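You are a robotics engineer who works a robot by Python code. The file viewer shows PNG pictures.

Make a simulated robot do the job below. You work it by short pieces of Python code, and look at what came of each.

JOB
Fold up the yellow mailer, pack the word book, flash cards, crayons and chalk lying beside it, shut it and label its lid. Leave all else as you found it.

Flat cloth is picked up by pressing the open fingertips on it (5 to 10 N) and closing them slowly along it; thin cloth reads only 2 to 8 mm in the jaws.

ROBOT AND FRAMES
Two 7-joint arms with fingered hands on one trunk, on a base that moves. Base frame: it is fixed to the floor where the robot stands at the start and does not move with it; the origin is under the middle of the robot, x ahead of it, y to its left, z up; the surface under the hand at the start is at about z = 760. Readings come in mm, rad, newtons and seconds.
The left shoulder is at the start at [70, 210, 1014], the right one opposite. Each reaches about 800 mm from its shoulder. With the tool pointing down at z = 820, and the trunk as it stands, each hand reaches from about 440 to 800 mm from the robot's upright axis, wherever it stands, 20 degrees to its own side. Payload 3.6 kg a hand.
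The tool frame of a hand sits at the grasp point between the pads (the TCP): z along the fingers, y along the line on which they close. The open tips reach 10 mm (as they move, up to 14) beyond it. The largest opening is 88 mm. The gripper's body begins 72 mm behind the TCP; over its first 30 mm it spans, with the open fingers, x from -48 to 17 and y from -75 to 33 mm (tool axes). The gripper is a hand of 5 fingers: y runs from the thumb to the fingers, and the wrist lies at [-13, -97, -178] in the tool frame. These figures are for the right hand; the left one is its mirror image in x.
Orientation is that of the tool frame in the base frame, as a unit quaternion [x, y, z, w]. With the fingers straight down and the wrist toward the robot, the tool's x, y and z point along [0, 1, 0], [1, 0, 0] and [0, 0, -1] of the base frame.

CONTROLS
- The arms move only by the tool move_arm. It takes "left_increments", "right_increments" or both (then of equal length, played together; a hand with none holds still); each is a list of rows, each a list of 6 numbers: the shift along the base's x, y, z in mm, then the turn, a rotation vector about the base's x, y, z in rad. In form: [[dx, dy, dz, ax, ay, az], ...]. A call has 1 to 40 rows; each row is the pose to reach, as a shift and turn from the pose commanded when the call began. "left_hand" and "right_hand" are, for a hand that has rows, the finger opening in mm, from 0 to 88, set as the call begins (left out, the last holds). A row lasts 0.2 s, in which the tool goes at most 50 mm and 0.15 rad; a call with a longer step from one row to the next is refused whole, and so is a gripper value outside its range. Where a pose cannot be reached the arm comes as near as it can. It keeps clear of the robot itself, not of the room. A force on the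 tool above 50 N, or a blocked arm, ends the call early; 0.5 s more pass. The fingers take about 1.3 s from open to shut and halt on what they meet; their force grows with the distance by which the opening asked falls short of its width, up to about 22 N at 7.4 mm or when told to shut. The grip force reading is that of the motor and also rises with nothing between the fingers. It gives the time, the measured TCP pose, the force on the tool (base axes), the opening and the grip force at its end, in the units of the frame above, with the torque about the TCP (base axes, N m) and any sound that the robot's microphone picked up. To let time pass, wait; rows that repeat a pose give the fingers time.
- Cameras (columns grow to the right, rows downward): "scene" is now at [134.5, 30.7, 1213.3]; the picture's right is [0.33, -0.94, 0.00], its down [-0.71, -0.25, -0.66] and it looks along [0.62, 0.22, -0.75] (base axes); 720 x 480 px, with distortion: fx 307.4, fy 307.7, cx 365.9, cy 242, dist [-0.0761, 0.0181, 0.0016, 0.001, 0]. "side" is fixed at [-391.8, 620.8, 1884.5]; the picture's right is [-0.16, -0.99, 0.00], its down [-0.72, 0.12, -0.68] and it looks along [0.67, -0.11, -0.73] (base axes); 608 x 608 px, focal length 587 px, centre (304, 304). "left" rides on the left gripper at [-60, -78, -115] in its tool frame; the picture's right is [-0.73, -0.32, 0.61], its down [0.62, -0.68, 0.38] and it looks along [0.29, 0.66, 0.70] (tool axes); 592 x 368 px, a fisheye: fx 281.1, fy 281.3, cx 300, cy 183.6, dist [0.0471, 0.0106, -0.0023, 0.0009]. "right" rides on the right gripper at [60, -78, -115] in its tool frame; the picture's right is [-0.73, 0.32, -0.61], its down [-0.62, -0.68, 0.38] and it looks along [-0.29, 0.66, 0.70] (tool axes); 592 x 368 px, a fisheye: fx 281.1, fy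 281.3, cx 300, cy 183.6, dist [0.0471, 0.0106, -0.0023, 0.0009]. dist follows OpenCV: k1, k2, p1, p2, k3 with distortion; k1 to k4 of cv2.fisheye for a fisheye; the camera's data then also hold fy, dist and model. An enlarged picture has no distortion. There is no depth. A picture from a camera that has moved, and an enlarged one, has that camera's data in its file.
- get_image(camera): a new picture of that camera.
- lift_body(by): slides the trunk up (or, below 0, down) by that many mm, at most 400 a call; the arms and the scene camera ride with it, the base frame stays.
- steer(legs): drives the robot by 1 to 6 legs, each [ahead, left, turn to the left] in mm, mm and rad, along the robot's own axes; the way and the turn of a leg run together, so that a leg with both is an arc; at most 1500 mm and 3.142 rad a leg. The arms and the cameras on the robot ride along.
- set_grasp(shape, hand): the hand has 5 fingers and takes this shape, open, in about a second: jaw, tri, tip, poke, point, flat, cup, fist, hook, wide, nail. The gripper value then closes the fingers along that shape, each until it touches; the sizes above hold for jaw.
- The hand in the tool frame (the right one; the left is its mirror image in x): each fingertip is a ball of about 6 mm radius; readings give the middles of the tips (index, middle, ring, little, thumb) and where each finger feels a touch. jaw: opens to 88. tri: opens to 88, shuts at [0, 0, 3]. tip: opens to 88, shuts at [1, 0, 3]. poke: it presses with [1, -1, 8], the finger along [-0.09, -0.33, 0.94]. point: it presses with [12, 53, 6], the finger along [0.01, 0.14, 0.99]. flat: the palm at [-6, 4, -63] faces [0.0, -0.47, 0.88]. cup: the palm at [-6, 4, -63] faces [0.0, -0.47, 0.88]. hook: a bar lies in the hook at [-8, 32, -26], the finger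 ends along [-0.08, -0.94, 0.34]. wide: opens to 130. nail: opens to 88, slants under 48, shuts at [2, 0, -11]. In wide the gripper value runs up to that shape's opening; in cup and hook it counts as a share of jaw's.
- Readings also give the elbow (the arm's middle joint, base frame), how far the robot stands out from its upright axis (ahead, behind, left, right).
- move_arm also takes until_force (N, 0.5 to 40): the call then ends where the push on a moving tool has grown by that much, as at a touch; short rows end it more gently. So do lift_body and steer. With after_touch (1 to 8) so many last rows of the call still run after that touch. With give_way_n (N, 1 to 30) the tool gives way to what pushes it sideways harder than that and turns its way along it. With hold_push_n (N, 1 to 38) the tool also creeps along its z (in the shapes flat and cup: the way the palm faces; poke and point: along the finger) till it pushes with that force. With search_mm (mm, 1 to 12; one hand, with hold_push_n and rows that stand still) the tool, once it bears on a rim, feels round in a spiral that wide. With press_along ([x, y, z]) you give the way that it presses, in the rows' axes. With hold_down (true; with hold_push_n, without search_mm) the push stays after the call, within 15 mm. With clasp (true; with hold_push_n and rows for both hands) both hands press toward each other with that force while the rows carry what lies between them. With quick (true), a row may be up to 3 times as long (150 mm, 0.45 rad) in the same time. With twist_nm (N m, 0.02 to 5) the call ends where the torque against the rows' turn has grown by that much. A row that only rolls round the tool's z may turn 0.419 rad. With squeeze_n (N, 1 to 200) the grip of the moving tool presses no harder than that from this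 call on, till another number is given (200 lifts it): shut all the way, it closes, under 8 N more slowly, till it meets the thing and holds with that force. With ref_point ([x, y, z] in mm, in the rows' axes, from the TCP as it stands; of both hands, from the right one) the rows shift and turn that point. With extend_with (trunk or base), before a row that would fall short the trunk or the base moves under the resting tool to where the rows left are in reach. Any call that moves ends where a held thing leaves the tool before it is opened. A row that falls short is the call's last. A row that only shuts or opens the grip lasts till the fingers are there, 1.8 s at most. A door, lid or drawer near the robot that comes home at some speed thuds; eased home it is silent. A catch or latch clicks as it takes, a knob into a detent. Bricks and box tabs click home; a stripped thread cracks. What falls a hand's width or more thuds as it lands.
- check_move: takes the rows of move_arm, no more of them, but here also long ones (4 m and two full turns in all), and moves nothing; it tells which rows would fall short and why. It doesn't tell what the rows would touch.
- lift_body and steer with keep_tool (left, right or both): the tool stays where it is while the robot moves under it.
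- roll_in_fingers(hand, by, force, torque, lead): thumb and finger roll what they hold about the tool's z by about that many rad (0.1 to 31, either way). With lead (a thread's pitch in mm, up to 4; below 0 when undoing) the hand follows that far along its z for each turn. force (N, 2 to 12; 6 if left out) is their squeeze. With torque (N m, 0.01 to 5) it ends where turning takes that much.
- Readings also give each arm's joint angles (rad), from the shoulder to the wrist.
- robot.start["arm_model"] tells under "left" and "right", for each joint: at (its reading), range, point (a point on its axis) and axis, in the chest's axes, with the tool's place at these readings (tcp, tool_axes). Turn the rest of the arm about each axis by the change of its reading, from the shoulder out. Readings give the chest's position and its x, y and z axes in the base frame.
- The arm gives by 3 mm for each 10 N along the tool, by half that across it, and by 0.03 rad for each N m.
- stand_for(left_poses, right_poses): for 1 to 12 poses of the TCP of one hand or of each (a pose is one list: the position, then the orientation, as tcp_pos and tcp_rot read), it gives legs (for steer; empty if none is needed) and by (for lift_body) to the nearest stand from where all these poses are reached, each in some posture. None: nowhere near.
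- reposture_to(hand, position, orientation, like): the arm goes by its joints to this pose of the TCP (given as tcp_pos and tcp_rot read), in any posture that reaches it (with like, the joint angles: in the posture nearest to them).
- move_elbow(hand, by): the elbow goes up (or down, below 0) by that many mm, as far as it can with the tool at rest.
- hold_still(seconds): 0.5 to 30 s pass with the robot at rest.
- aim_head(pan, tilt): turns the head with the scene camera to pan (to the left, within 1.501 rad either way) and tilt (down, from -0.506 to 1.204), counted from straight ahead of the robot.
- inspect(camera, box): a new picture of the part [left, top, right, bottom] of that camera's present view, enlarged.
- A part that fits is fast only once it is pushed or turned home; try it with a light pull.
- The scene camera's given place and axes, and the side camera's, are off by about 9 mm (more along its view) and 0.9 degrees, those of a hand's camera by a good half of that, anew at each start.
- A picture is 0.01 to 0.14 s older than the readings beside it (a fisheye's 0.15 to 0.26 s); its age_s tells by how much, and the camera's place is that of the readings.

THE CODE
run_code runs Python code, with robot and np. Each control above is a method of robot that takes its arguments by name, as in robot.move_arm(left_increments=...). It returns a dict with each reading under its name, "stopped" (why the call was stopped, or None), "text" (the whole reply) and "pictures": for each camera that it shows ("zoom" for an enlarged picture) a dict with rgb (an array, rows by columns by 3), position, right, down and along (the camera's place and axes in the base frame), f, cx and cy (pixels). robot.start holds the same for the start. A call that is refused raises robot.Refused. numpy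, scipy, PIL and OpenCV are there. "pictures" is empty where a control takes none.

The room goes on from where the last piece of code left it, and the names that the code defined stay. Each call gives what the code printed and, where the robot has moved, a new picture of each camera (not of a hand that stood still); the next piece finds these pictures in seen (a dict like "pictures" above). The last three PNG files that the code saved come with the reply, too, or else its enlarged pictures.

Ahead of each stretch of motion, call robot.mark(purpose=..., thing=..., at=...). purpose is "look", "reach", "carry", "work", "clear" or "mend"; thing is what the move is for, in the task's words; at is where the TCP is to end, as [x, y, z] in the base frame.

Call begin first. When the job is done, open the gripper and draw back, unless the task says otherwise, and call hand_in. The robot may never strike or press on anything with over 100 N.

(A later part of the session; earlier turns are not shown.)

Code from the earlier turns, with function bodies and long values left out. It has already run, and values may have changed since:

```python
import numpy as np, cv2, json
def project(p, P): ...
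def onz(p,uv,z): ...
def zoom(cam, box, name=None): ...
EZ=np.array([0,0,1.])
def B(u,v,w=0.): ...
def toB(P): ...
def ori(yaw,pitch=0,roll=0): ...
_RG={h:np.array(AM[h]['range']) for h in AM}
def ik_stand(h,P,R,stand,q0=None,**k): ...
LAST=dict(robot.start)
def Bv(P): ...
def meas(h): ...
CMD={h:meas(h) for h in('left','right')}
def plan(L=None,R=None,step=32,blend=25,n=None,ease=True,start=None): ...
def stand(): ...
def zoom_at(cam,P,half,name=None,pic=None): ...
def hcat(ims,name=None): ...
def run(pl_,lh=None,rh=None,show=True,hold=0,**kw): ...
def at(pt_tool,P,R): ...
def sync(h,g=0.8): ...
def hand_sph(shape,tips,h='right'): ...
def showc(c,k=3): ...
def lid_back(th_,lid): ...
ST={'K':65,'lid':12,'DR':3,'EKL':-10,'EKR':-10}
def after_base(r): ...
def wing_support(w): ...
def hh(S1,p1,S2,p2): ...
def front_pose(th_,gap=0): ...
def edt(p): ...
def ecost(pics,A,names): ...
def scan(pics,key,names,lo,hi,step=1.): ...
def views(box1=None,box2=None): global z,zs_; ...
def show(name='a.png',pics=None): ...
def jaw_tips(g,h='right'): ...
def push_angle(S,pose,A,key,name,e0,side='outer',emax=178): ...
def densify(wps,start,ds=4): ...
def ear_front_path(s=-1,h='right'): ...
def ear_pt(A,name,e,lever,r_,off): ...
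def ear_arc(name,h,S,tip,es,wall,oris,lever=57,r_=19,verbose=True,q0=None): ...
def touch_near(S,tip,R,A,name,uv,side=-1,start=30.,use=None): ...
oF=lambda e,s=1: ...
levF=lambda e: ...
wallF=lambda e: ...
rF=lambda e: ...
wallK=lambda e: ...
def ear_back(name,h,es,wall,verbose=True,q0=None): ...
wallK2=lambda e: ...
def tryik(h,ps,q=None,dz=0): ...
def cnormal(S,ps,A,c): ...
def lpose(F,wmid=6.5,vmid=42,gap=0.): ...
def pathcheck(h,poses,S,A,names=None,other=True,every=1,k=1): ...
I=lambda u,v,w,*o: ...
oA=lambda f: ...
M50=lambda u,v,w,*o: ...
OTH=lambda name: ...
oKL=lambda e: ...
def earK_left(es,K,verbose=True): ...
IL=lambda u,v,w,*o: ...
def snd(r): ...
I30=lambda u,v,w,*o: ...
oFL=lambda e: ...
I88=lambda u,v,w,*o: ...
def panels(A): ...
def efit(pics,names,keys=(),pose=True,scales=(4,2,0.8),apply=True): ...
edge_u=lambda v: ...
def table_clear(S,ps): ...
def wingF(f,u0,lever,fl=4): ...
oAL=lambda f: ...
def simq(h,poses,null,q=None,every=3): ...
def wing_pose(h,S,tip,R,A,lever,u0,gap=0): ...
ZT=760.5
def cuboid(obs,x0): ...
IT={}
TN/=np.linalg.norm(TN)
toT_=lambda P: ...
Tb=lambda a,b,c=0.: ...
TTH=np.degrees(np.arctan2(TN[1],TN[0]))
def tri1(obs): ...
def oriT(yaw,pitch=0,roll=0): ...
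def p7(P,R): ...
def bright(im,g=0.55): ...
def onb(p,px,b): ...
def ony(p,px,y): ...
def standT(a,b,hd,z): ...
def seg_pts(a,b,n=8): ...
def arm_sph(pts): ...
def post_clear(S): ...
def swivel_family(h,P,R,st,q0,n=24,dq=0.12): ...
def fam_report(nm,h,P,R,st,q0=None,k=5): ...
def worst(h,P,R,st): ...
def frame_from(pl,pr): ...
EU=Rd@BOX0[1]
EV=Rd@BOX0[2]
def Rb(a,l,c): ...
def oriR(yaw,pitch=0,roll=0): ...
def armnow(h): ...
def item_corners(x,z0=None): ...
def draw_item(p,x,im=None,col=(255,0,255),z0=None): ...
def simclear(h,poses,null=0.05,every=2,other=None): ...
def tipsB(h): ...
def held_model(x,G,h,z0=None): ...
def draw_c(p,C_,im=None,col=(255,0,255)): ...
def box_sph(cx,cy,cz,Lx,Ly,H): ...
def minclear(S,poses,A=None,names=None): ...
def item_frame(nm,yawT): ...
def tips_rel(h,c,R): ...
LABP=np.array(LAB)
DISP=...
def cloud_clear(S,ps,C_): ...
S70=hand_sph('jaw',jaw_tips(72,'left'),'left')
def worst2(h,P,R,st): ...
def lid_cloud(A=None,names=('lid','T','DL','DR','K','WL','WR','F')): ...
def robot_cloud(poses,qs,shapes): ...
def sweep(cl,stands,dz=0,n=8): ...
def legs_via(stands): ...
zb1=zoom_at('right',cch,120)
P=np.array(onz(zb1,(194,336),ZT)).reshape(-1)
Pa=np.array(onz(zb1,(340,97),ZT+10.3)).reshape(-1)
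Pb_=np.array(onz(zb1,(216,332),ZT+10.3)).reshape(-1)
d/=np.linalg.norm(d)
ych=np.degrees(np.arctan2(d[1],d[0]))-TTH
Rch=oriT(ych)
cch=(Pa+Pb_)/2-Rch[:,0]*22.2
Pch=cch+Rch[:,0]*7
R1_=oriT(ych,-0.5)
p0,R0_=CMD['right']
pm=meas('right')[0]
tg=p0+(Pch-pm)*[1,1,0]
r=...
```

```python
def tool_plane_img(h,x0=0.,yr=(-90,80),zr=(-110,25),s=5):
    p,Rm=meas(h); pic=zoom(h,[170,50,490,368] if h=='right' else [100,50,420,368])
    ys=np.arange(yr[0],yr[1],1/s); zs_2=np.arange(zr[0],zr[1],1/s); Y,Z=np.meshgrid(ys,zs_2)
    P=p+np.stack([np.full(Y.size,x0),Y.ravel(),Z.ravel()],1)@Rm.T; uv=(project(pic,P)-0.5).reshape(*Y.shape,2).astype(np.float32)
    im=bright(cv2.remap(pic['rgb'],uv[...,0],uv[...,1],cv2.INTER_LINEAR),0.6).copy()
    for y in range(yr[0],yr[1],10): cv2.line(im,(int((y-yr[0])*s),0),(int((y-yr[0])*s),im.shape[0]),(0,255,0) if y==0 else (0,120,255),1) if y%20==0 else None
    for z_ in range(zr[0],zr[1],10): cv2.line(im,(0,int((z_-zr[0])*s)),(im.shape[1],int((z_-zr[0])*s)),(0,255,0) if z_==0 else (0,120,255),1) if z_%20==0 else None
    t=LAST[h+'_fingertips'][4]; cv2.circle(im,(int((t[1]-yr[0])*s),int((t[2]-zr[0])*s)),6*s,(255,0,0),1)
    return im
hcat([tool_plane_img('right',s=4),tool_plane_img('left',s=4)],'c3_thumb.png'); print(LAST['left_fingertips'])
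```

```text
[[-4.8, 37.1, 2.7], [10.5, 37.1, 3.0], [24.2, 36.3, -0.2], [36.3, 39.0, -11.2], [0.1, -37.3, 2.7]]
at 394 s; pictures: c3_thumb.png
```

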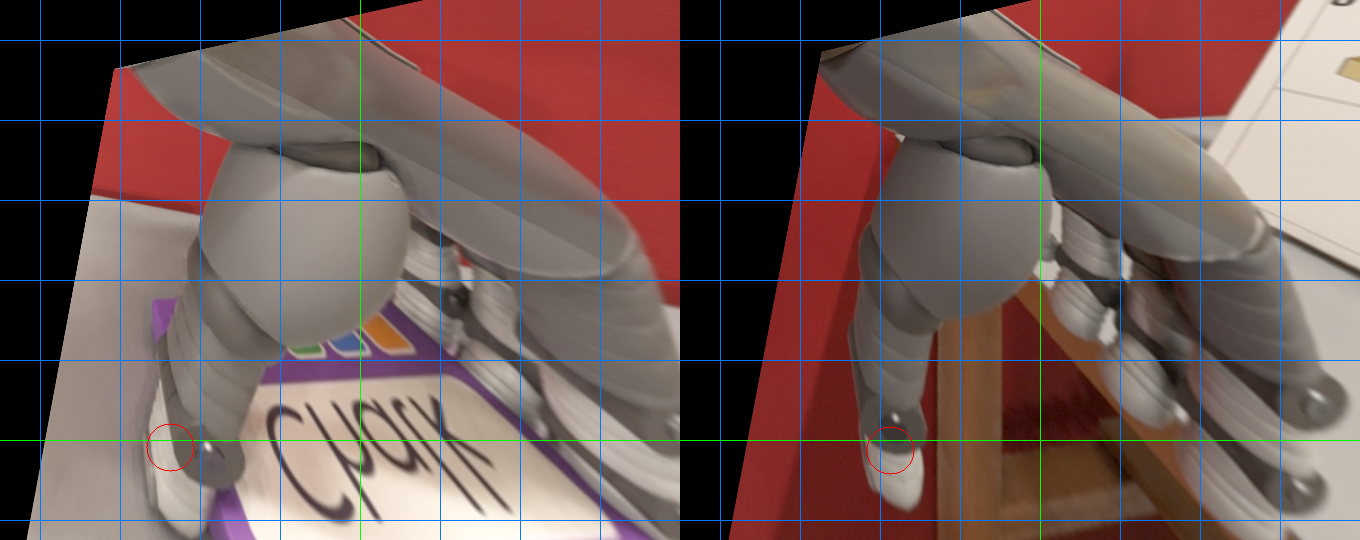

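```python
def hand_R(h,gam,dip=0):
    """side hand: z inward turned by gam toward +u, dipping by dip; fingers behind, thumb in front"""
    sg_=1 if h=='right' else -1; g=np.radians(gam); d=np.radians(dip)
    z0=np.sin(g)*EU+sg_*np.cos(g)*EV; y=np.cos(g)*EU-sg_*np.sin(g)*EV
    z_=z0*np.cos(d)-EZ*np.sin(d); return np.c_[np.cross(y,z_),y,z_]
def lid_axes(A=None):
    A=A or ST; k=np.radians(A['K']); hinge=np.array([76.5+75*np.cos(k),0,75*np.sin(k)]); a=k+np.radians(A['lid'])
    return hinge,np.array([np.cos(a),0,np.sin(a)]),np.array([np.sin(a),0,-np.cos(a)])   # hinge, along, outer normal
def flap_tip(h,th,gam,r=None,s=95,out=0.,A=None):
    sg_=1 if h=='right' else -1; hinge,al,no=lid_axes(A); t=np.radians(th); g=np.radians(gam); vv_=np.array([0,sg_,0.])
    C_=hinge+al*s-vv_*107.5; d=-np.sin(t)*no-np.cos(t)*vv_; n_=np.cos(t)*no-np.sin(t)*vv_
    z0=np.sin(g)*no+np.cos(g)*vv_; y=np.cos(g)*no-np.sin(g)*vv_
    P=C_+65.2*d+n_*0.85+7.6*y+12*z0 if r is None else C_+r*d+8.4*n_
    return Bv(P[None]-vv_*out)[0]
def flap_pose(h,th,gam,r=None,s=95,out=0.,dip=15,g=48,A=None):
    return at(jaw_tips(g,h)[4],flap_tip(h,th,gam,r,s,out,A),hand_R(h,gam,dip))
FSEQ=[(0,60,None),(15,60,None),(30,60,None),(45,60,None),(60,59,53),(75,52,50.5),(90,43,48),(105,34,45),(120,24,42.5),(135,15,40)]
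for f_ in FSEQ: print(f_,toB(flap_tip('right',*f_)),toB(flap_pose('right',*f_)[0]))
def brief_fam(h,ps,st,q0):
    F_=swivel_family(h,*ps,st,q0,n=12,dq=0.2); F_=[f for f in F_ if f[0][5]<0.1]
    if not F_: return 'NO'
    b=max(F_,key=lambda f:f[2]); return 'm%.2f d%.0f %s e%s'%(b[2],np.linalg.norm(b[1][5]-b[1][1]),np.round(b[0],1).tolist(),toT_(b[1][3]).round().tolist())
LABF=(LABP[2]+LABP[3])/2; ylab=np.degrees(np.arctan2(*(LABP[0]-LABP[3])[[1,0]]))-TTH; print(ylab,toT_(LABF))
qs0=np.array([0.6,0.8,-1.0,1.8,1.0,-0.7,0.3])
for z_ in (1080,1150,1220):
    st=standT(-191,160,-12,z_); print('==',z_)
    for dip in (0,25):
        print(' flap0',dip,brief_fam('right',flap_pose('right',0,60,dip=dip),st,qs0)); print(' flap135',dip,brief_fam('right',flap_pose('right',135,15,40,dip=dip),st,qs0))
    print(' chalk',brief_fam('right',(B(-5,-35,32),ori(0)),st,qs0),'| high',brief_fam('right',(B(-15,-35,110),ori(0)),st,qs0))
    print(' label',brief_fam('left',(LABF+TN*10,oriT(ylab,60)),st,qs0))
    print(' place',brief_fam('left',(B(-47,-22,95),ori(0,60)),st,qs0))
    print(' place50',brief_fam('left',(B(-47,-22,95),ori(0,50)),st,qs0))
```

```text
(0, 60, None) [ 102.4 -173.3  168.6] [ 116.1 -200.6  169.1]
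(15, 60, None) [  85.6 -171.3  169.8] [  99.2 -198.6  170.3]
(30, 60, None) [  69.8 -165.   170.9] [  83.4 -192.3  171.3]
(45, 60, None) [  56.2 -154.8  171.8] [  69.8 -182.1  172.3]
(60, 59, 53) [  45.8 -141.3  172.5] [  59.9 -168.3  173. ]
(75, 52, 50.5) [  40.9 -128.7  172.8] [  58.2 -153.8  173.3]
(90, 43, 48) [  39.5 -115.9  172.9] [  60.6 -138.   173.4]
(105, 34, 45) [  41.9 -104.   172.8] [  66.1 -122.5  173.3]
(120, 24, 42.5) [ 46.5 -93.5 172.4] [  73.6 -107.6  172.9]
(135, 15, 40) [ 53.3 -85.2 172. ] [ 82.2 -94.8 172.5]
-2.1311288012010916 [177.6 476.4  74.2]
== 1080
 flap0 0 m0.64 d401 [0.3, 0.3, -0.3, 1.9, -0.5, -0.7, 2.3] e[-77.0, -167.0, 45.0]
 flap135 0 m0.76 d427 [0.4, 0.4, -0.3, 1.8, 1.2, -0.5, 1.0] e[-63.0, -203.0, 67.0]
 flap0 25 m0.27 d386 [0.4, -0.0, -0.0, 1.9, -0.2, -1.1, 1.4] e[-21.0, -86.0, 50.0]
 flap135 25 m0.67 d407 [0.7, 0.7, -0.7, 1.8, 0.8, -0.7, 1.5] e[-35.0, -287.0, 158.0]
 chalk m0.34 d402 [1.8, 0.3, -2.2, 1.9, 0.9, -1.0, 1.9] e[105.0, -191.0, 378.0] | high m0.34 d380 [2.0, 0.4, -2.2, 2.0, 1.1, -1.1, 1.8] e[83.0, -201.0, 428.0]
 label NO
 place m0.47 d369 [0.0, 0.1, -0.9, 2.0, -1.3, -0.9, 1.2] e[-52.0, 344.0, 14.0]
 place50 m0.40 d352 [0.0, 0.0, -0.8, 2.1, -1.1, -1.0, 0.9] e[-56.0, 324.0, 14.0]
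== 1150
 flap0 0 m0.58 d434 [0.2, 0.2, -0.2, 1.7, -0.6, -0.5, 2.4] e[-95.0, -127.0, 98.0]
 flap135 0 m0.91 d458 [0.5, 0.6, -0.7, 1.6, 1.9, -0.1, 0.4] e[-70.0, -252.0, 168.0]
 flap0 25 m0.45 d407 [0.3, 0.1, -0.2, 1.8, -0.2, -1.0, 1.7] e[-61.0, -123.0, 107.0]
 flap135 25 m0.76 d427 [0.5, 0.6, -0.6, 1.8, 0.8, -0.6, 1.3] e[-54.0, -254.0, 178.0]
 chalk m0.34 d427 [1.6, 0.3, -2.1, 1.8, 0.7, -1.1, 1.9] e[107.0, -197.0, 371.0] | high m0.32 d392 [1.9, 0.3, -2.2, 1.9, 0.9, -1.0, 1.9] e[103.0, -189.0, 460.0]
 label NO
 place m0.50 d415 [-0.0, 0.1, -0.9, 1.8, -1.5, -0.9, 1.5] e[-61.0, 354.0, 83.0]
 place50 m0.47 d393 [0.0, 0.1, -0.9, 1.9, -1.2, -0.9, 1.2] e[-61.0, 346.0, 83.0]
== 1220
 flap0 0 m0.40 d475 [0.1, 0.0, -0.0, 1.5, -1.0, -0.2, 2.6] e[-96.0, -76.0, 160.0]
 flap135 0 m0.77 d496 [0.3, 0.4, -0.4, 1.4, 2.0, -0.4, -0.0] e[-79.0, -182.0, 190.0]
 flap0 25 m0.61 d439 [0.2, 0.2, -0.2, 1.7, -0.3, -0.8, 1.9] e[-84.0, -138.0, 173.0]
 flap135 25 m0.90 d456 [0.5, 0.6, -0.6, 1.6, 0.9, -0.5, 1.1] e[-65.0, -238.0, 230.0]
 chalk m0.38 d460 [1.3, 0.3, -2.1, 1.6, 0.5, -1.0, 1.9] e[101.0, -187.0, 380.0] | high m0.33 d415 [1.6, 0.3, -2.2, 1.8, 0.7, -1.1, 1.9] e[109.0, -195.0, 455.0]
 label NO
 place m0.48 d466 [0.0, 0.1, -0.9, 1.6, -1.7, -0.9, 1.8] e[-55.0, 353.0, 153.0]
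 place50 m0.49 d442 [-0.0, 0.1, -0.9, 1.7, -1.4, -0.9, 1.5] e[-62.0, 351.0, 153.0]
at 394 s; pictures: none, as the robot has not moved
```

```python
rng=np.random.default_rng(1)
def multi_ik(h,ps,st,n=25):
    out=[]
    for i in range(n):
        lo,hi=_RG[h][:,0],_RG[h][:,1]; q0=lo+(hi-lo)*rng.uniform(0.15,0.85,7)
        q,ep,er,mg,pts=ik_stand(h,*ps,st,q0,it=80,null=0.1)
        if ep<1 and er<0.01 and not any(np.abs(q-o[1]).max()<0.7 for o in out): out.append((mg,q,pts))
    return sorted(out,key=lambda o:-o[0])
for z_ in (1150,1220):
    st=standT(-191,160,-12,z_); print('==',z_)
    for nm,ps in (('L1 60',(LABF+TN*10,oriT(ylab,60))),('L1 50',(LABF+TN*10,oriT(ylab,50))),('L2',(LABF+TN*10,oriT(ylab+180,-80))),('L2 place',(B(-47,-22,95),ori(180,-75)))):
        for mg,q,pts in multi_ik('left',ps,st)[:3]: print(nm,'m%.2f'%mg,np.round(q,1).tolist(),toT_(pts[3]).round().tolist(),toT_(pts[5]).round().tolist())
```

```text
== 1150
L1 60 m0.25 [-0.9, 0.1, 0.5, 2.1, 0.1, 0.4, 0.4] [-284.0, 450.0, 181.0] [-14.0, 496.0, 79.0]
L1 60 m0.16 [-0.6, -0.2, 0.8, 2.1, 2.2, -0.7, -1.9] [-250.0, 332.0, 133.0] [-14.0, 496.0, 79.0]
L1 60 m0.03 [-1.1, 0.8, 0.1, 2.1, -1.9, -0.9, 2.6] [-201.0, 610.0, 274.0] [-14.0, 497.0, 79.0]
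L1 50 m0.30 [-0.8, -0.1, 0.7, 2.2, -1.2, 0.4, 1.6] [-278.0, 385.0, 155.0] [-10.0, 496.0, 114.0]
L1 50 m0.27 [-0.7, -0.1, 0.7, 2.2, 1.9, -0.5, -1.5] [-271.0, 367.0, 148.0] [-10.0, 496.0, 114.0]
L1 50 m0.21 [-0.9, 0.2, 0.5, 2.2, -0.3, 0.2, 0.7] [-290.0, 459.0, 192.0] [-10.0, 496.0, 114.0]
L2 m0.03 [0.3, 1.8, -1.4, 2.5, -0.4, -0.9, -1.1] [-23.0, 651.0, 424.0] [29.0, 470.0, 200.0]
L2 m0.03 [-0.5, -0.2, 0.7, 2.5, 0.6, -1.3, 2.7] [-225.0, 349.0, 117.0] [29.0, 470.0, 200.0]
L2 m0.03 [-1.1, 0.6, 0.5, 2.5, 0.3, -0.8, -2.5] [-237.0, 579.0, 255.0] [29.0, 470.0, 200.0]
L2 place m0.16 [1.7, 0.0, -2.2, 1.9, -2.3, 1.3, 2.2] [215.0, 271.0, 414.0] [122.0, 58.0, 236.0]
L2 place m0.16 [1.7, 0.0, -2.2, 1.9, 0.8, -1.3, -0.9] [216.0, 272.0, 413.0] [122.0, 59.0, 236.0]
== 1220
L1 60 m0.37 [-0.8, 0.1, 0.4, 1.8, 0.0, 0.6, 0.4] [-261.0, 439.0, 226.0] [-14.0, 496.0, 79.0]
L1 60 m0.27 [-0.9, 0.8, -0.1, 1.8, 1.2, 1.0, -0.5] [-182.0, 592.0, 299.0] [-14.0, 496.0, 79.0]
L1 60 m0.22 [-0.8, 1.0, -0.3, 1.8, -1.8, -1.2, 2.6] [-141.0, 615.0, 315.0] [-14.0, 496.0, 79.0]
L1 50 m0.34 [-0.8, 0.1, 0.5, 2.0, -0.4, 0.4, 0.7] [-270.0, 430.0, 231.0] [-10.0, 496.0, 114.0]
L1 50 m0.26 [-0.9, 1.1, -0.4, 2.0, -1.6, -1.2, 2.5] [-111.0, 636.0, 351.0] [-10.0, 496.0, 114.0]
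L1 50 m0.22 [-0.8, 1.2, -0.4, 2.0, 1.6, 1.2, -0.6] [-100.0, 639.0, 354.0] [-10.0, 496.0, 114.0]
L2 m0.25 [0.1, 1.6, -1.4, 2.3, -0.6, -0.9, -1.0] [-8.0, 648.0, 430.0] [29.0, 470.0, 200.0]
L2 m0.25 [-0.7, -0.1, 0.6, 2.3, -2.6, 0.9, -0.4] [-249.0, 380.0, 204.0] [29.0, 470.0, 200.0]
L2 m0.25 [-0.4, 1.6, -0.9, 2.3, 2.6, 0.9, 2.1] [-10.0, 648.0, 429.0] [29.0, 470.0, 200.0]
L2 place m0.15 [1.5, 0.0, -2.2, 1.8, -2.5, 1.3, 2.2] [213.0, 274.0, 412.0] [122.0, 58.0, 236.0]
L2 place m0.11 [1.4, 0.1, -2.2, 1.8, 0.6, -1.3, -1.0] [213.0, 285.0, 398.0] [122.0, 59.0, 236.0]
L2 place m0.09 [-0.1, -0.3, -0.6, 1.8, 2.5, 1.3, 0.5] [-96.0, 243.0, 172.0] [122.0, 58.0, 236.0]
at 394 s; pictures: none, as the robot has not moved
```

```python
GCH=meas('right'); sync('right',0.3); p0,R0_=CMD['right']
robot.mark(purpose='carry',thing='chalk',at=[float(x) for x in B(-5,-35,32)])
PKR2=(Rb(305,-385,85),oriR(35))
pl_=plan(R=[(p0+EZ*22-Rch[:,1]*6,R0_),(Tb(500,690,65),oriT(80)),PKR2],step=32,blend=15)
pl_['right']=[(p0+EZ*4,R0_)]+pl_['right']
Sh=hand_sph('wide',LAST['right_fingertips']); print([cloud_clear(Sh,ps,DISP) for ps in pl_['right'][-3:]])
r=run(pl_); armnow('right'); print(LAST['right_fingertips'],snd(r))
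Ch=held_model(IT['chalk'],GCH,'right'); zb1=zoom_at('right',Ch.mean(0),120); hcat([draw_c(zb1,Ch)],'c3_ch4.png')
cl=robot_cloud({h:meas(h) for h in('left','right')},{h:np.array(LAST[h+'_joint angles']) for h in('left','right')},{'left':S70,'right':Sh})
sweep(cl,[(-160,350,19),(-191,160,-12)],dz=80,n=5)
```

```text
['73 thumb0', '64 thumb0', '59 thumb0']
t=397.8 stop=stopped in row 15 (right hand): the held thing left the tool; the commanded pose is now the measured one
 left B[-579.3  788.1   50.1] F[1.1 0.1 0. ] gap 62.3 gf 0.1 q[1.3, 1.63, -1.99, 2.42, 1.07, -0.48, -0.07]
 right B[ -1.  553.3  74.7] F[-0.4 -0.2  0.3] gap 74.4 gf 0.0 q[0.39, 1.78, -0.99, 2.1, 1.71, -0.34, -0.39]
   right off target [29.7 63.  -8.6] rot 0.026
right tcp [432.  593.7  76.4] elbow [335.3 273.5 421.9] poster 136 chest z 1142.4
[[3.8, 40.0, 4.5], [-9.9, 40.7, 3.5], [-22.8, 42.5, 0.0], [-36.6, 39.4, -12.5], [-0.2, -41.7, 3.0]] []
left e0 m0.10 [1.0, 1.6, -1.7, 2.4, 1.1, -0.5, -0.1] elbow [-436.   959.1  372.2]
right e0 m0.42 [0.4, 1.8, -1.0, 2.1, 1.7, -0.4, -0.4] elbow [338.2 273.5 419.4]
[-104.  516.] 43 left post 216 box 743 disp 410 | right post 168 box 147 disp 123 base front 154 trestle 544
[-111.  473.] 37 left post 181 box 681 disp 347 | right post 229 box 114 disp 126 base front 146 trestle 485
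[-123.  430.] 31 left post 151 box 618 disp 285 | right post 303 box 65 disp 136 base front 133 trestle 427
[-139.  389.] 25 left post 125 box 555 disp 225 | right post 383 box 23 disp 189 base front 113 trestle 373
[-160.  350.] 19 left post 105 box 493 disp 170 | right post 466 box 45 disp 266 base front 88 trestle 322
[-158.  311.] 13 left post 74 box 420 disp 105 | right post 555 box 51 disp 353 base front 83 trestle 270
[-160.  272.] 7 left post 99 box 347 disp 58 | right post 628 box 66 disp 441 base front 73 trestle 221
[-166.  234.] 0 left post 142 box 275 disp 51 | right post 681 box 91 disp 527 base front 57 trestle 176
[-177.  196.] -6 left post 171 box 205 disp 68 | right post 735 box 161 disp 609 base front 55 trestle 140
[-191.  160.] -12 left post 201 box 143 disp 90 | right post 788 box 241 disp 666 base front 49 trestle 116
at 398 s; pictures: scene, right, side, c3_ch4.png
```

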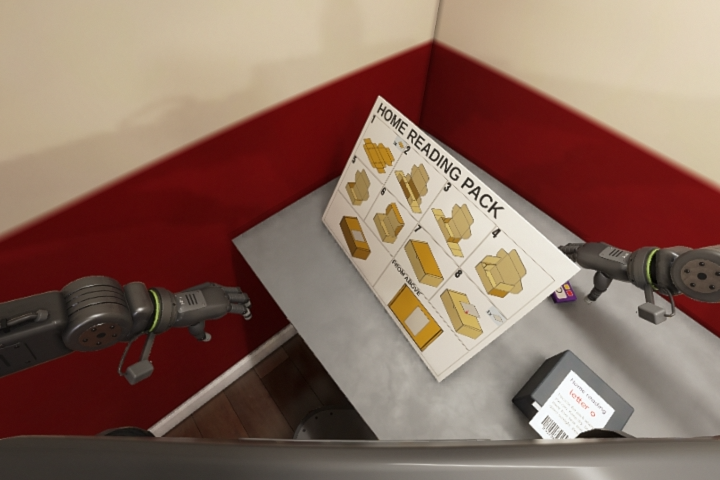

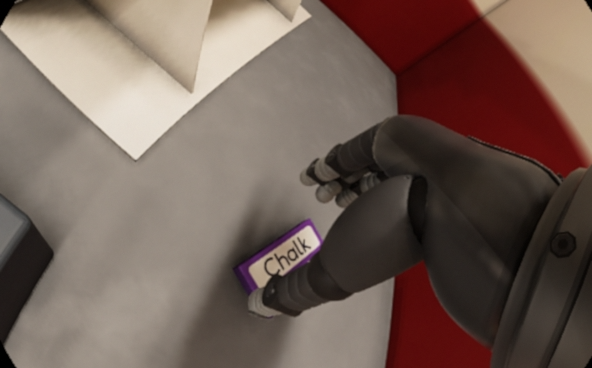

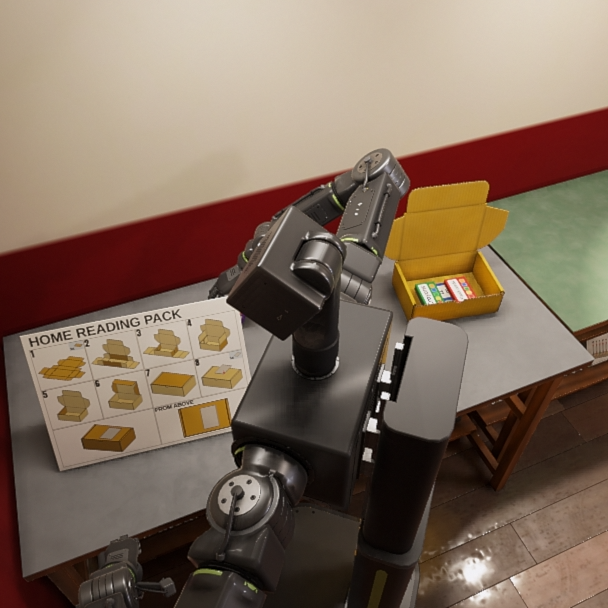

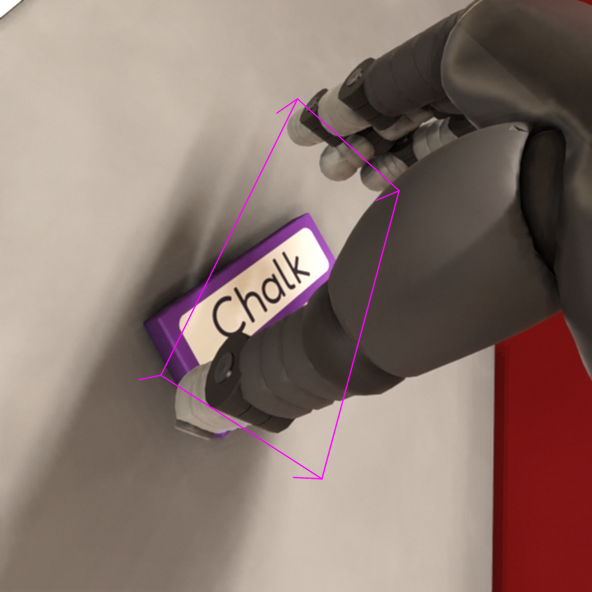

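```python
zc1=zoom('right',[215,195,345,325]); zc2=zoom('scene',[535,270,595,310])
hcat([zc1['rgb'],zc2['rgb']],'c3_ch5.png')
```

```text
at 398 s; pictures: c3_ch5.png
```

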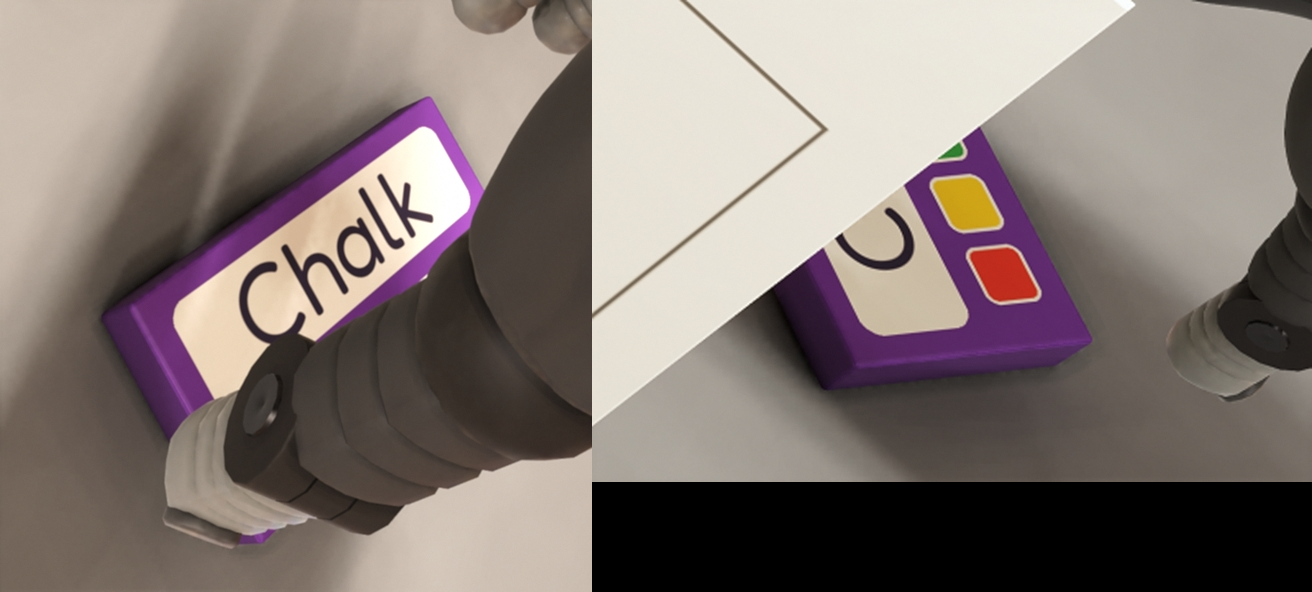

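```python
x=cuboid([(zc1,(430,96),(1,1,1)),(zc1,(126,306),(-1,1,1)),(zc1,(103,320),(-1,1,0)),(zc1,(262,541),(-1,-1,1)),(zc2,(1092-592,339),(-1,-1,1)),(zc2,(856-592,365),(-1,1,1)),(zc2,(826-592,389),(-1,1,0)),(zc2,(1056-592,365),(-1,-1,0))],[600,670,60,84,44,10])
IT['chalk']=x; cch=np.r_[x[:2],ZT]; ych=x[2]-TTH; print(toT_(cch),ych)
st=stand()
for yw in (ych+90,ych-90):
    Rt=oriT(yw); Pt=cch+Rt[:,0]*7+EZ*10
    fam_report('yaw %.0f'%yw,'right',Pt,Rt,st,k=5); print('   cam',toT_(Pt+Rt@[60,-78,-115]),'wrist',toT_(Pt+Rt@[-13,-97,-178]))
print(LAST["right joints allow a turn about the tool's z of"],LAST['right_joint angles'])
```

```text
[632.3, 659.5, 69.2, 83.8, 43.2, 12.6] [0.3 1.5 3.  2.5 1.5 2.1 1.7 1.6]
[470.2 604.5   0. ] 54.96989241438247
yaw 145 dist 493
     [1.7, 1.2, -2.5, 1.4, 2.6, -1.0, -2.1] m0.09 elbow [403.0, 390.0, 379.0] poster 165
     [1.4, 1.3, -2.0, 1.4, 2.4, -1.1, -1.9] m0.33 elbow [395.0, 369.0, 352.0] poster 168
     [1.1, 1.3, -1.6, 1.4, 2.2, -1.2, -1.9] m0.25 elbow [388.0, 358.0, 329.0] poster 169
     [0.7, 1.3, -1.1, 1.4, 2.1, -1.2, -1.8] m0.16 elbow [378.0, 350.0, 306.0] poster 169
     [0.4, 1.2, -0.7, 1.4, 1.9, -1.4, -1.8] m0.04 elbow [365.0, 346.0, 273.0] poster 167
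   cam [495.6 504.9 125. ] wrist [553.1 553.8 188. ]
yaw -35 dist 387
     [1.8, 1.0, -2.5, 1.9, 1.0, -1.3, 2.7] m0.02 elbow [414.0, 453.0, 397.0] poster 68
     [1.7, 1.0, -2.5, 1.9, 0.9, -1.4, 2.6] m0.04 elbow [413.0, 443.0, 387.0] poster 69
     [1.7, 1.1, -2.4, 1.9, 0.9, -1.4, 2.6] m0.00 elbow [412.0, 434.0, 378.0] poster 70
   cam [444.8 704.2 125. ] wrist [387.3 655.3 188. ]
[0.0, 0.0] [0.394, 1.777, -0.993, 2.098, 1.709, -0.339, -0.386]
at 398 s; pictures: none, as the robot has not moved
```

```python
Pa=np.array(onz(zc1,(430,96),ZT+10.5)).reshape(-1); Pb_=np.array(onz(zc1,(126,306),ZT+10.5)).reshape(-1); Pc_=np.array(onz(zc1,(262,541),ZT+10.5)).reshape(-1)
d=Pa-Pb_; print(np.linalg.norm(d),np.linalg.norm(Pc_-Pb_)); ych=np.degrees(np.arctan2(d[1],d[0]))-TTH; cch=(Pa+Pc_)/2; cch[2]=ZT; print(ych,toT_(cch))
IT['chalk']=np.r_[cch[:2],ych+TTH,84.4,44.3,10.5]
Rch=oriT(ych+90); Pch=cch+Rch[:,0]*6
robot.mark(purpose='mend',thing='chalk',at=[float(x) for x in Pch+EZ*10])
CMD['right']=meas('right')
pl_=plan(R=[(Pch+EZ*48,oriT(ych+82)),(Pch+EZ*25,Rch)],step=32,blend=15); simclear('right',pl_['right'],every=3)
r=run(pl_,rh=78); armnow('right'); tips_rel('right',cch,Rch)
zb1=zoom_at('right',cch,120); hcat([draw_item(zb1,IT['chalk'])],'c3_ch6.png')
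```

```text
83.06071969195838 43.66576444440393
55.05013500434933 [472.  606.8   0. ]
0 [434.0, 594.0, 75.0] e0 m0.44 [0.4, 1.7, -1.0, 2.1, 1.8, -0.4, -0.5] elbow [339.0, 274.0, 416.0] poster 139
3 [444.0, 596.0, 67.0] e0 m0.61 [0.5, 1.6, -1.1, 1.9, 2.1, -0.6, -1.0] elbow [348.0, 282.0, 387.0] poster 162
6 [456.0, 599.0, 58.0] e0 m0.53 [0.6, 1.5, -1.0, 1.7, 2.1, -0.9, -1.4] elbow [360.0, 299.0, 357.0] poster 186
9 [467.0, 601.0, 50.0] e0 m0.24 [0.6, 1.4, -1.0, 1.6, 2.1, -1.2, -1.6] elbow [371.0, 325.0, 326.0] poster 182
12 [469.0, 602.0, 25.0] e0 m0.15 [0.8, 1.3, -1.2, 1.4, 2.1, -1.3, -1.8] elbow [381.0, 350.0, 314.0] poster 170
t=400.9 stop=None
 left B[-579.8  789.1   50.4] F[-0.5 -0.4 -0.4] gap 62.3 gf 0.0 q[1.3, 1.63, -1.99, 2.43, 1.07, -0.48, -0.07]
 right B[ 32.6 568.8  24.5] F[ 0.2 -0.   0.1] gap 79.7 gf 0.0 q[0.62, 1.28, -0.95, 1.43, 2.05, -1.31, -1.78]
   right off target [-0.5 -0.1  1.2] rot 0.011
right tcp [468.1 601.9  26.2] elbow [375.5 343.4 300.6] poster 170 chest z 1142.7
[[ 10.8  41.5  21.6]
 [ -2.8  45.6  23.6]
 [-17.2  44.9  26.9]
 [-29.2  44.8  41.1]
 [  6.1 -44.2  22.3]]
at 401 s; pictures: scene, right, side, c3_ch6.png
```

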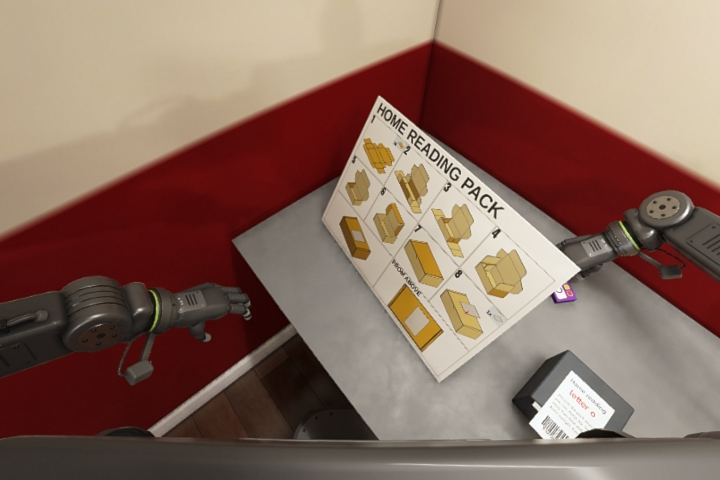

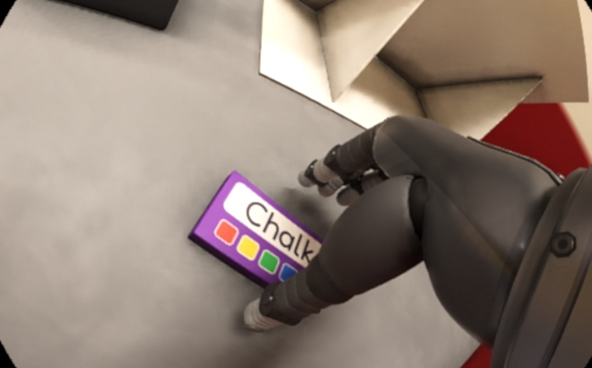

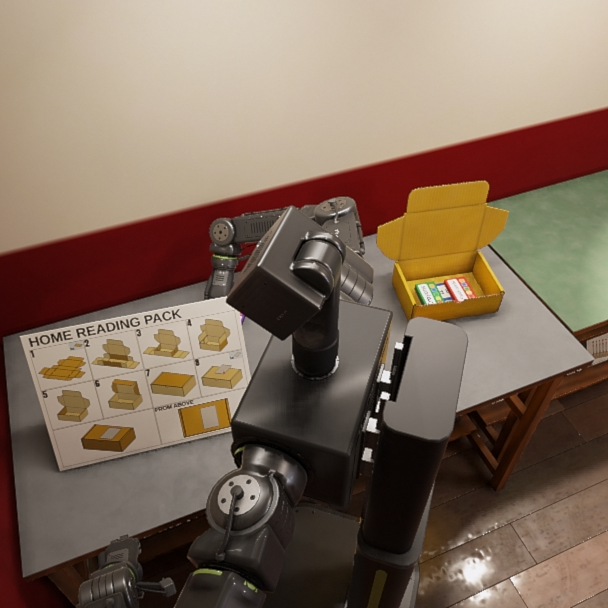

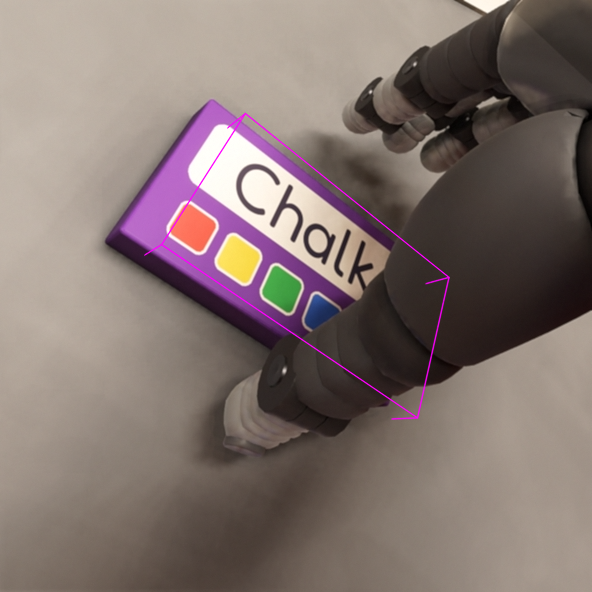

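```python
Pa=np.array(onz(zb1,(212,99),ZT+10.5)).reshape(-1); Pb_=np.array(onz(zb1,(119,229),ZT+10.5)).reshape(-1); Pc_=np.array(onz(zb1,(390,246),ZT+10.5)).reshape(-1)
d=Pc_-Pa; d[2]=0; d/=np.linalg.norm(d); ych=np.degrees(np.arctan2(d[1],d[0]))-TTH; cch=(Pa+Pb_)/2+d*42.2; cch[2]=ZT; print(ych,toT_(cch),np.linalg.norm(Pa-Pb_))
IT['chalk']=np.r_[cch[:2],ych+TTH,84.4,44.3,10.5]; Rch=oriT(ych+90); Pch=cch+Rch[:,0]*6
p0,R0_=CMD['right']; pm=meas('right')[0]; tg=p0+(Pch-pm)*[1,1,0]
r=run({'right':[(p0+(tg-p0)*0.4-EZ*2,Rch),(p0+(tg-p0)*0.8-EZ*5,Rch)]+[(tg-EZ*d_,Rch) for d_ in(8,11,13,15,16.5,18,19.5)]},until_force=2.2,show=False); print(r['stopped'],LAST['right_force']); tips_rel('right',cch,Rch)
if (tipsB('right')[[0,1,4],2]-ZT).max()<9.5:
    r=run({'right':[CMD['right']]*4},rh=0,squeeze_n=10); tips_rel('right',cch,Rch); print(LAST['right_fingertips'])
```

```text
53.77059828346498 [469.6 596.6   0. ] 43.50206154745008
stopped in row 9 (right hand): the force on the tool changed by as much as was asked; the commanded pose now lies on the row's line, as far along as the tool got [0.0, 0.2, 0.3]
[[ 12.1  43.6   5.2]
 [ -1.   44.9   6.6]
 [-15.4  44.2   9.9]
 [-27.3  44.2  24. ]
 [  8.1 -46.2   6.4]]
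t=404.8 stop=None
 left B[-579.8  789.1   50.4] F[-0.  -0.1 -0.6] gap 62.3 gf 0.1 q[1.3, 1.63, -1.99, 2.43, 1.07, -0.48, -0.07]
 right B[ 32.3 556.5   7.9] F[ 0.3 -0.6  1.1] gap 56.7 gf 0.1 q[0.57, 1.29, -0.95, 1.42, 2.07, -1.26, -1.81]
 {'left_mean force': [-0.04, 0.1, -0.2], 'right_mean force': [0.09, -0.35, 0.49], 'right_touch': [None, None, [-22.3, 18.7, 0.0], None, [3.4, -34.2, 8.1]]}
   right off target [-0.9 -2.   0.4] rot 0.010
[[ 13.4  46.9   6.4]
 [ -1.7  25.3   6.9]
 [-15.1  24.2   9.8]
 [-28.3  33.   19.9]
 [  7.7 -32.1   7.4]]
[[5.4, 47.3, 3.6], [-9.6, 25.7, 3.0], [-23.1, 24.6, 0.1], [-36.3, 33.5, -9.8], [-0.2, -31.7, 1.9]]
at 405 s; pictures: scene, right, side
```

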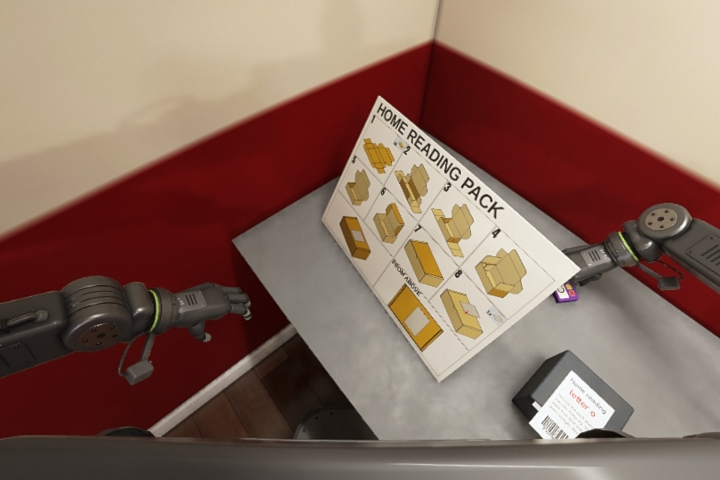

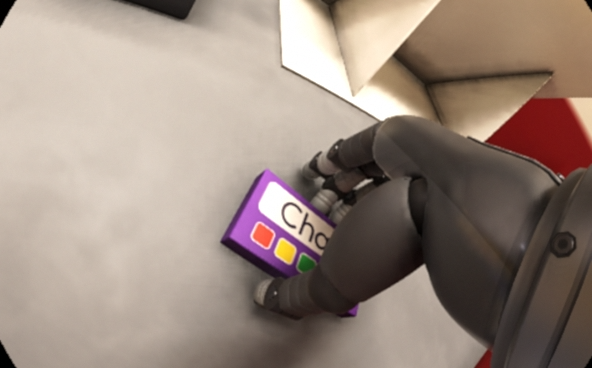

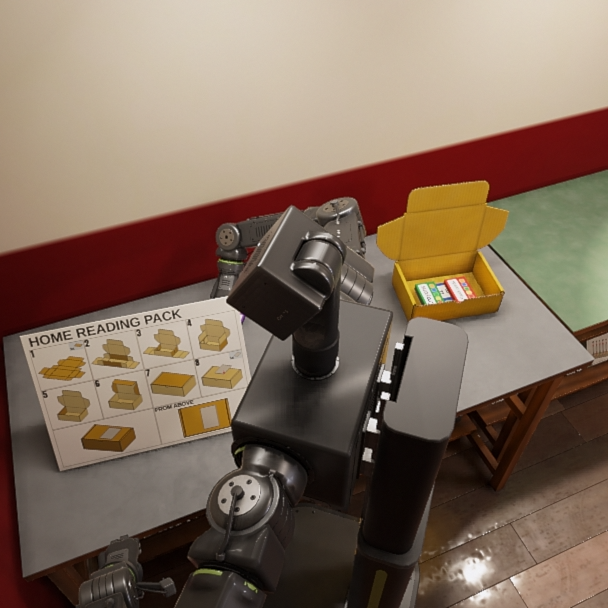

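```python
p0,R0_=CMD['right']; tg=p0+EZ*1.5+Rch[:,1]*1.5
r=run({'right':[(tg,R0_)]*5},rh=0,squeeze_n=10); tips_rel('right',cch,Rch); print(LAST['right_fingertips'])
```

```text
t=406.0 stop=None
 left B[-579.9  789.2   50.4] F[-0.1 -0.8  0.5] gap 62.3 gf 0.0 q[1.3, 1.63, -1.99, 2.43, 1.07, -0.48, -0.07]
 right B[ 31.4 558.8   8.2] F[ 0.3 -0.5  0.1] gap 49.4 gf 9.8 q[0.58, 1.29, -0.95, 1.42, 2.07, -1.27, -1.81]
 {'left_mean force': [0.01, -0.29, -0.14], 'right_mean force': [0.16, 0.26, 0.18], 'right_touch': [None, [-8.8, 22.3, 4.0], None, None, [1.1, -21.4, 3.0]]}
   right off target [-0.4 -0.3 -0.8] rot 0.011
[[ 11.2  37.1   5.4]
 [ -2.7  27.2   6. ]
 [-16.3  28.8  10. ]
 [-29.8  30.9  21.1]
 [  7.2 -24.5   7.7]]
[[5.0, 35.7, 4.9], [-8.9, 25.8, 4.2], [-22.5, 27.4, 0.2], [-36.0, 29.6, -10.8], [1.1, -25.8, 1.9]]
at 406 s; pictures: scene, right, side
```

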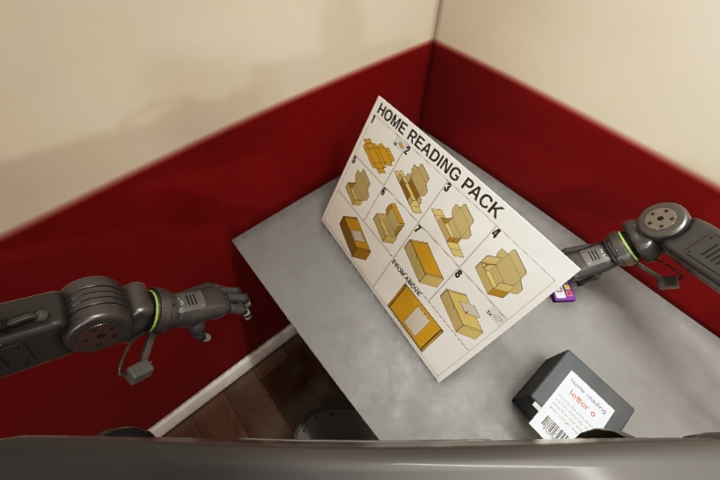

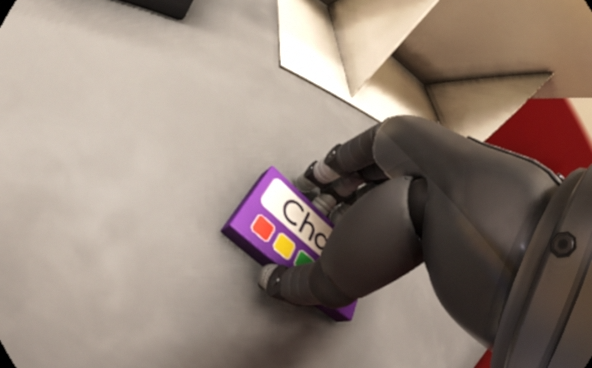

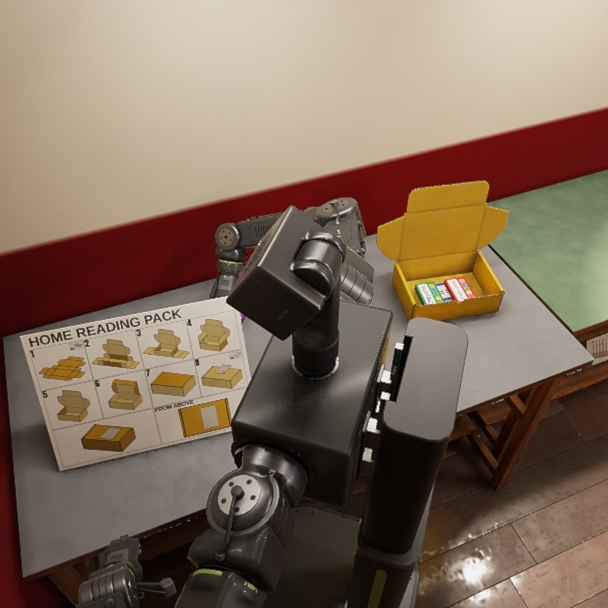

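```python
p0,R0_=CMD['right']
robot.mark(purpose='carry',thing='chalk',at=[float(x) for x in B(-12,39,30)])
r=run({'right':[(p0+EZ*d_,R0_) for d_ in(1.5,3,5,5,5)]},rh=0,squeeze_n=10); tips_rel('right',cch,Rch); print(LAST['right_fingertips'])
zb1=zoom_at('right',cch,100); hcat([bright(zb1['rgb'],0.8)],'c3_ch7.png')
```

```text
t=407.0 stop=None
 left B[-579.8  789.1   50.4] F[0.7 0.4 0.1] gap 62.3 gf 0.1 q[1.3, 1.63, -1.99, 2.43, 1.07, -0.48, -0.07]
 right B[ 30.8 557.2  13.8] F[-0.5  0.1 -0.2] gap 49.0 gf 10.2 q[0.58, 1.3, -0.94, 1.44, 2.07, -1.27, -1.8]
 {'left_mean force': [-0.26, -0.19, -0.28], 'right_mean force': [-0.29, -0.12, -0.6], 'right_touch': [None, [-8.7, 22.2, 3.6], [-23.8, 21.0, -0.1], None, [-0.4, -21.9, 2.1]]}
   right off target [-1.1 -1.9 -0.2] rot 0.011
[[ 12.9  37.   11. ]
 [ -1.   27.1  11.6]
 [-14.6  28.7  15.6]
 [-28.1  30.2  25.8]
 [  8.8 -25.9  12.8]]
[[5.0, 35.7, 4.9], [-8.9, 25.8, 4.2], [-22.5, 27.4, 0.2], [-36.0, 29.0, -9.9], [1.0, -27.2, 2.4]]
at 407 s; pictures: scene, right, side, c3_ch7.png
```

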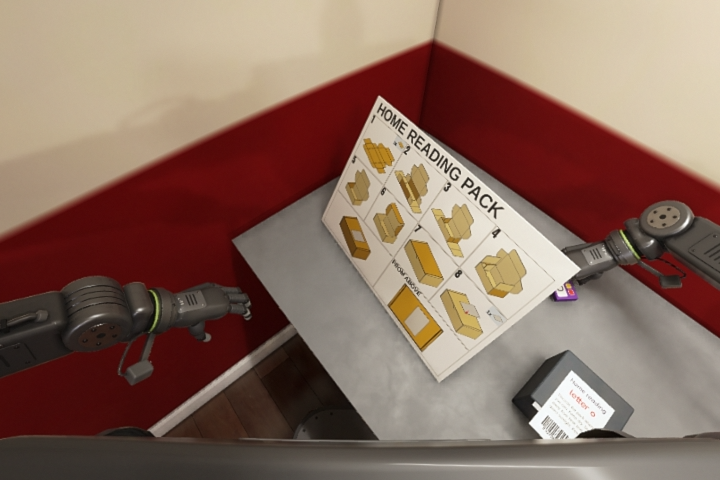

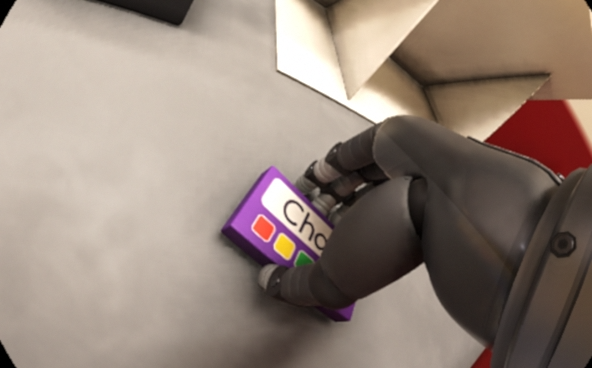

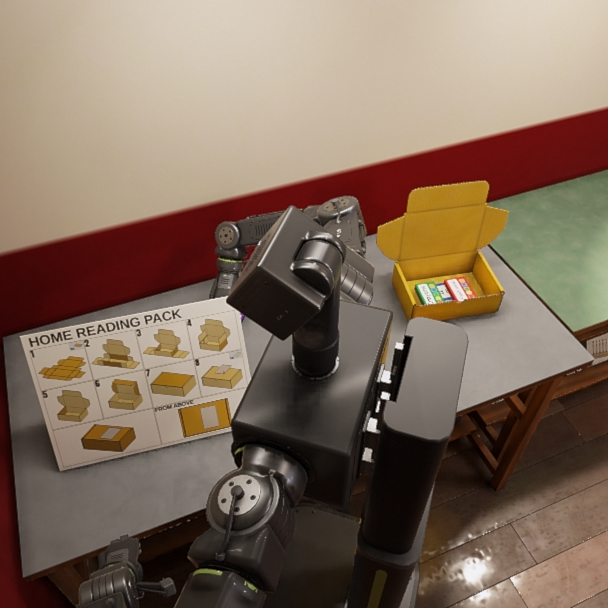

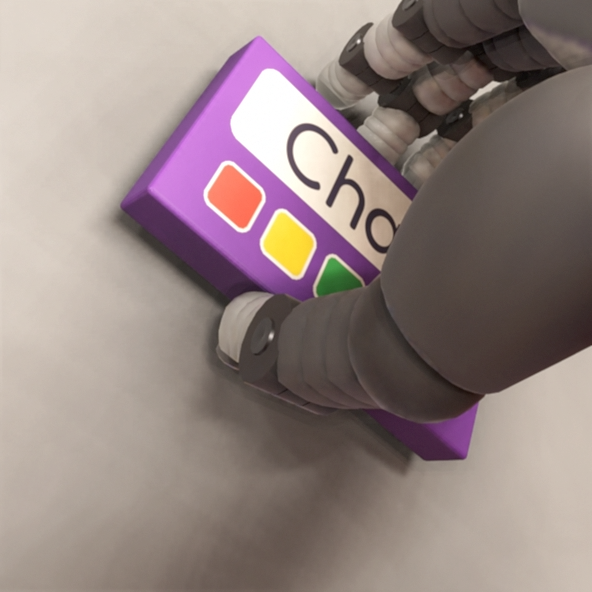

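```python
robot.mark(purpose='mend',thing='chalk',at=[float(x) for x in Pch+EZ*11])
p0,R0_=CMD['right']; pm,Rm=meas('right'); zdown=pm[2]-ZT-11.2
R2_=oriT(ych+90,1.0,1.5)
print(np.round((np.array(LAST['right_fingertips'])@(R2_@R0_.T@Rm).T)[:,2]+11.2,1))
r=run({'right':[(p0-EZ*zdown*0.6,R0_),(p0-EZ*zdown,R0_),(p0-EZ*zdown,R0_)]},show=False)
tg=p0-EZ*zdown+Rch[:,1]*1.0
r=run({'right':[(tg,R2_)]*3},rh=62,show=False); tips_rel('right',cch,Rch); print(r.get('right_touch'))
r=run({'right':[(tg,R2_)]*4},rh=0,squeeze_n=10); tips_rel('right',cch,Rch); print(LAST['right_fingertips'])
```

```text
[ 7.4  7.5 11.2 21.   8.1]
[[ 11.3  48.9  10.4]
 [ -3.3  39.9   9.4]
 [-16.3  40.4  12.4]
 [-28.4  38.8  22.4]
 [  7.4 -33.8   8.2]]
None
t=411.3 stop=None
 left B[-579.9  789.1   50.4] F[-0.1 -0.1 -0.3] gap 62.3 gf 0.0 q[1.3, 1.63, -1.99, 2.43, 1.07, -0.48, -0.07]
 right B[ 29.8 559.2  10.5] F[-0.4  0.   0.2] gap 37.5 gf 9.9 q[0.59, 1.27, -0.95, 1.4, 2.07, -1.3, -1.79]
 {'left_mean force': [0.12, -0.34, 0.08], 'right_mean force': [-0.04, -0.1, 0.11], 'right_touch': [[5.3, 21.2, 4.0], [-9.4, 19.9, 3.9], [-22.4, 18.5, 0.3], None, [0.2, -24.8, 3.0]]}
   right off target [-1.2 -0.3  0.8] rot 0.004
[[ 11.7  27.9   8.9]
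 [ -3.2  26.7   8.8]
 [-16.2  27.7  13.2]
 [-29.9  23.1  21.3]
 [  8.  -24.    8.5]]
[[5.1, 24.8, 4.0], [-9.8, 23.6, 3.7], [-22.7, 24.7, -1.0], [-36.2, 20.3, -9.6], [1.4, -27.1, 3.2]]
at 411 s; pictures: scene, right, side
```

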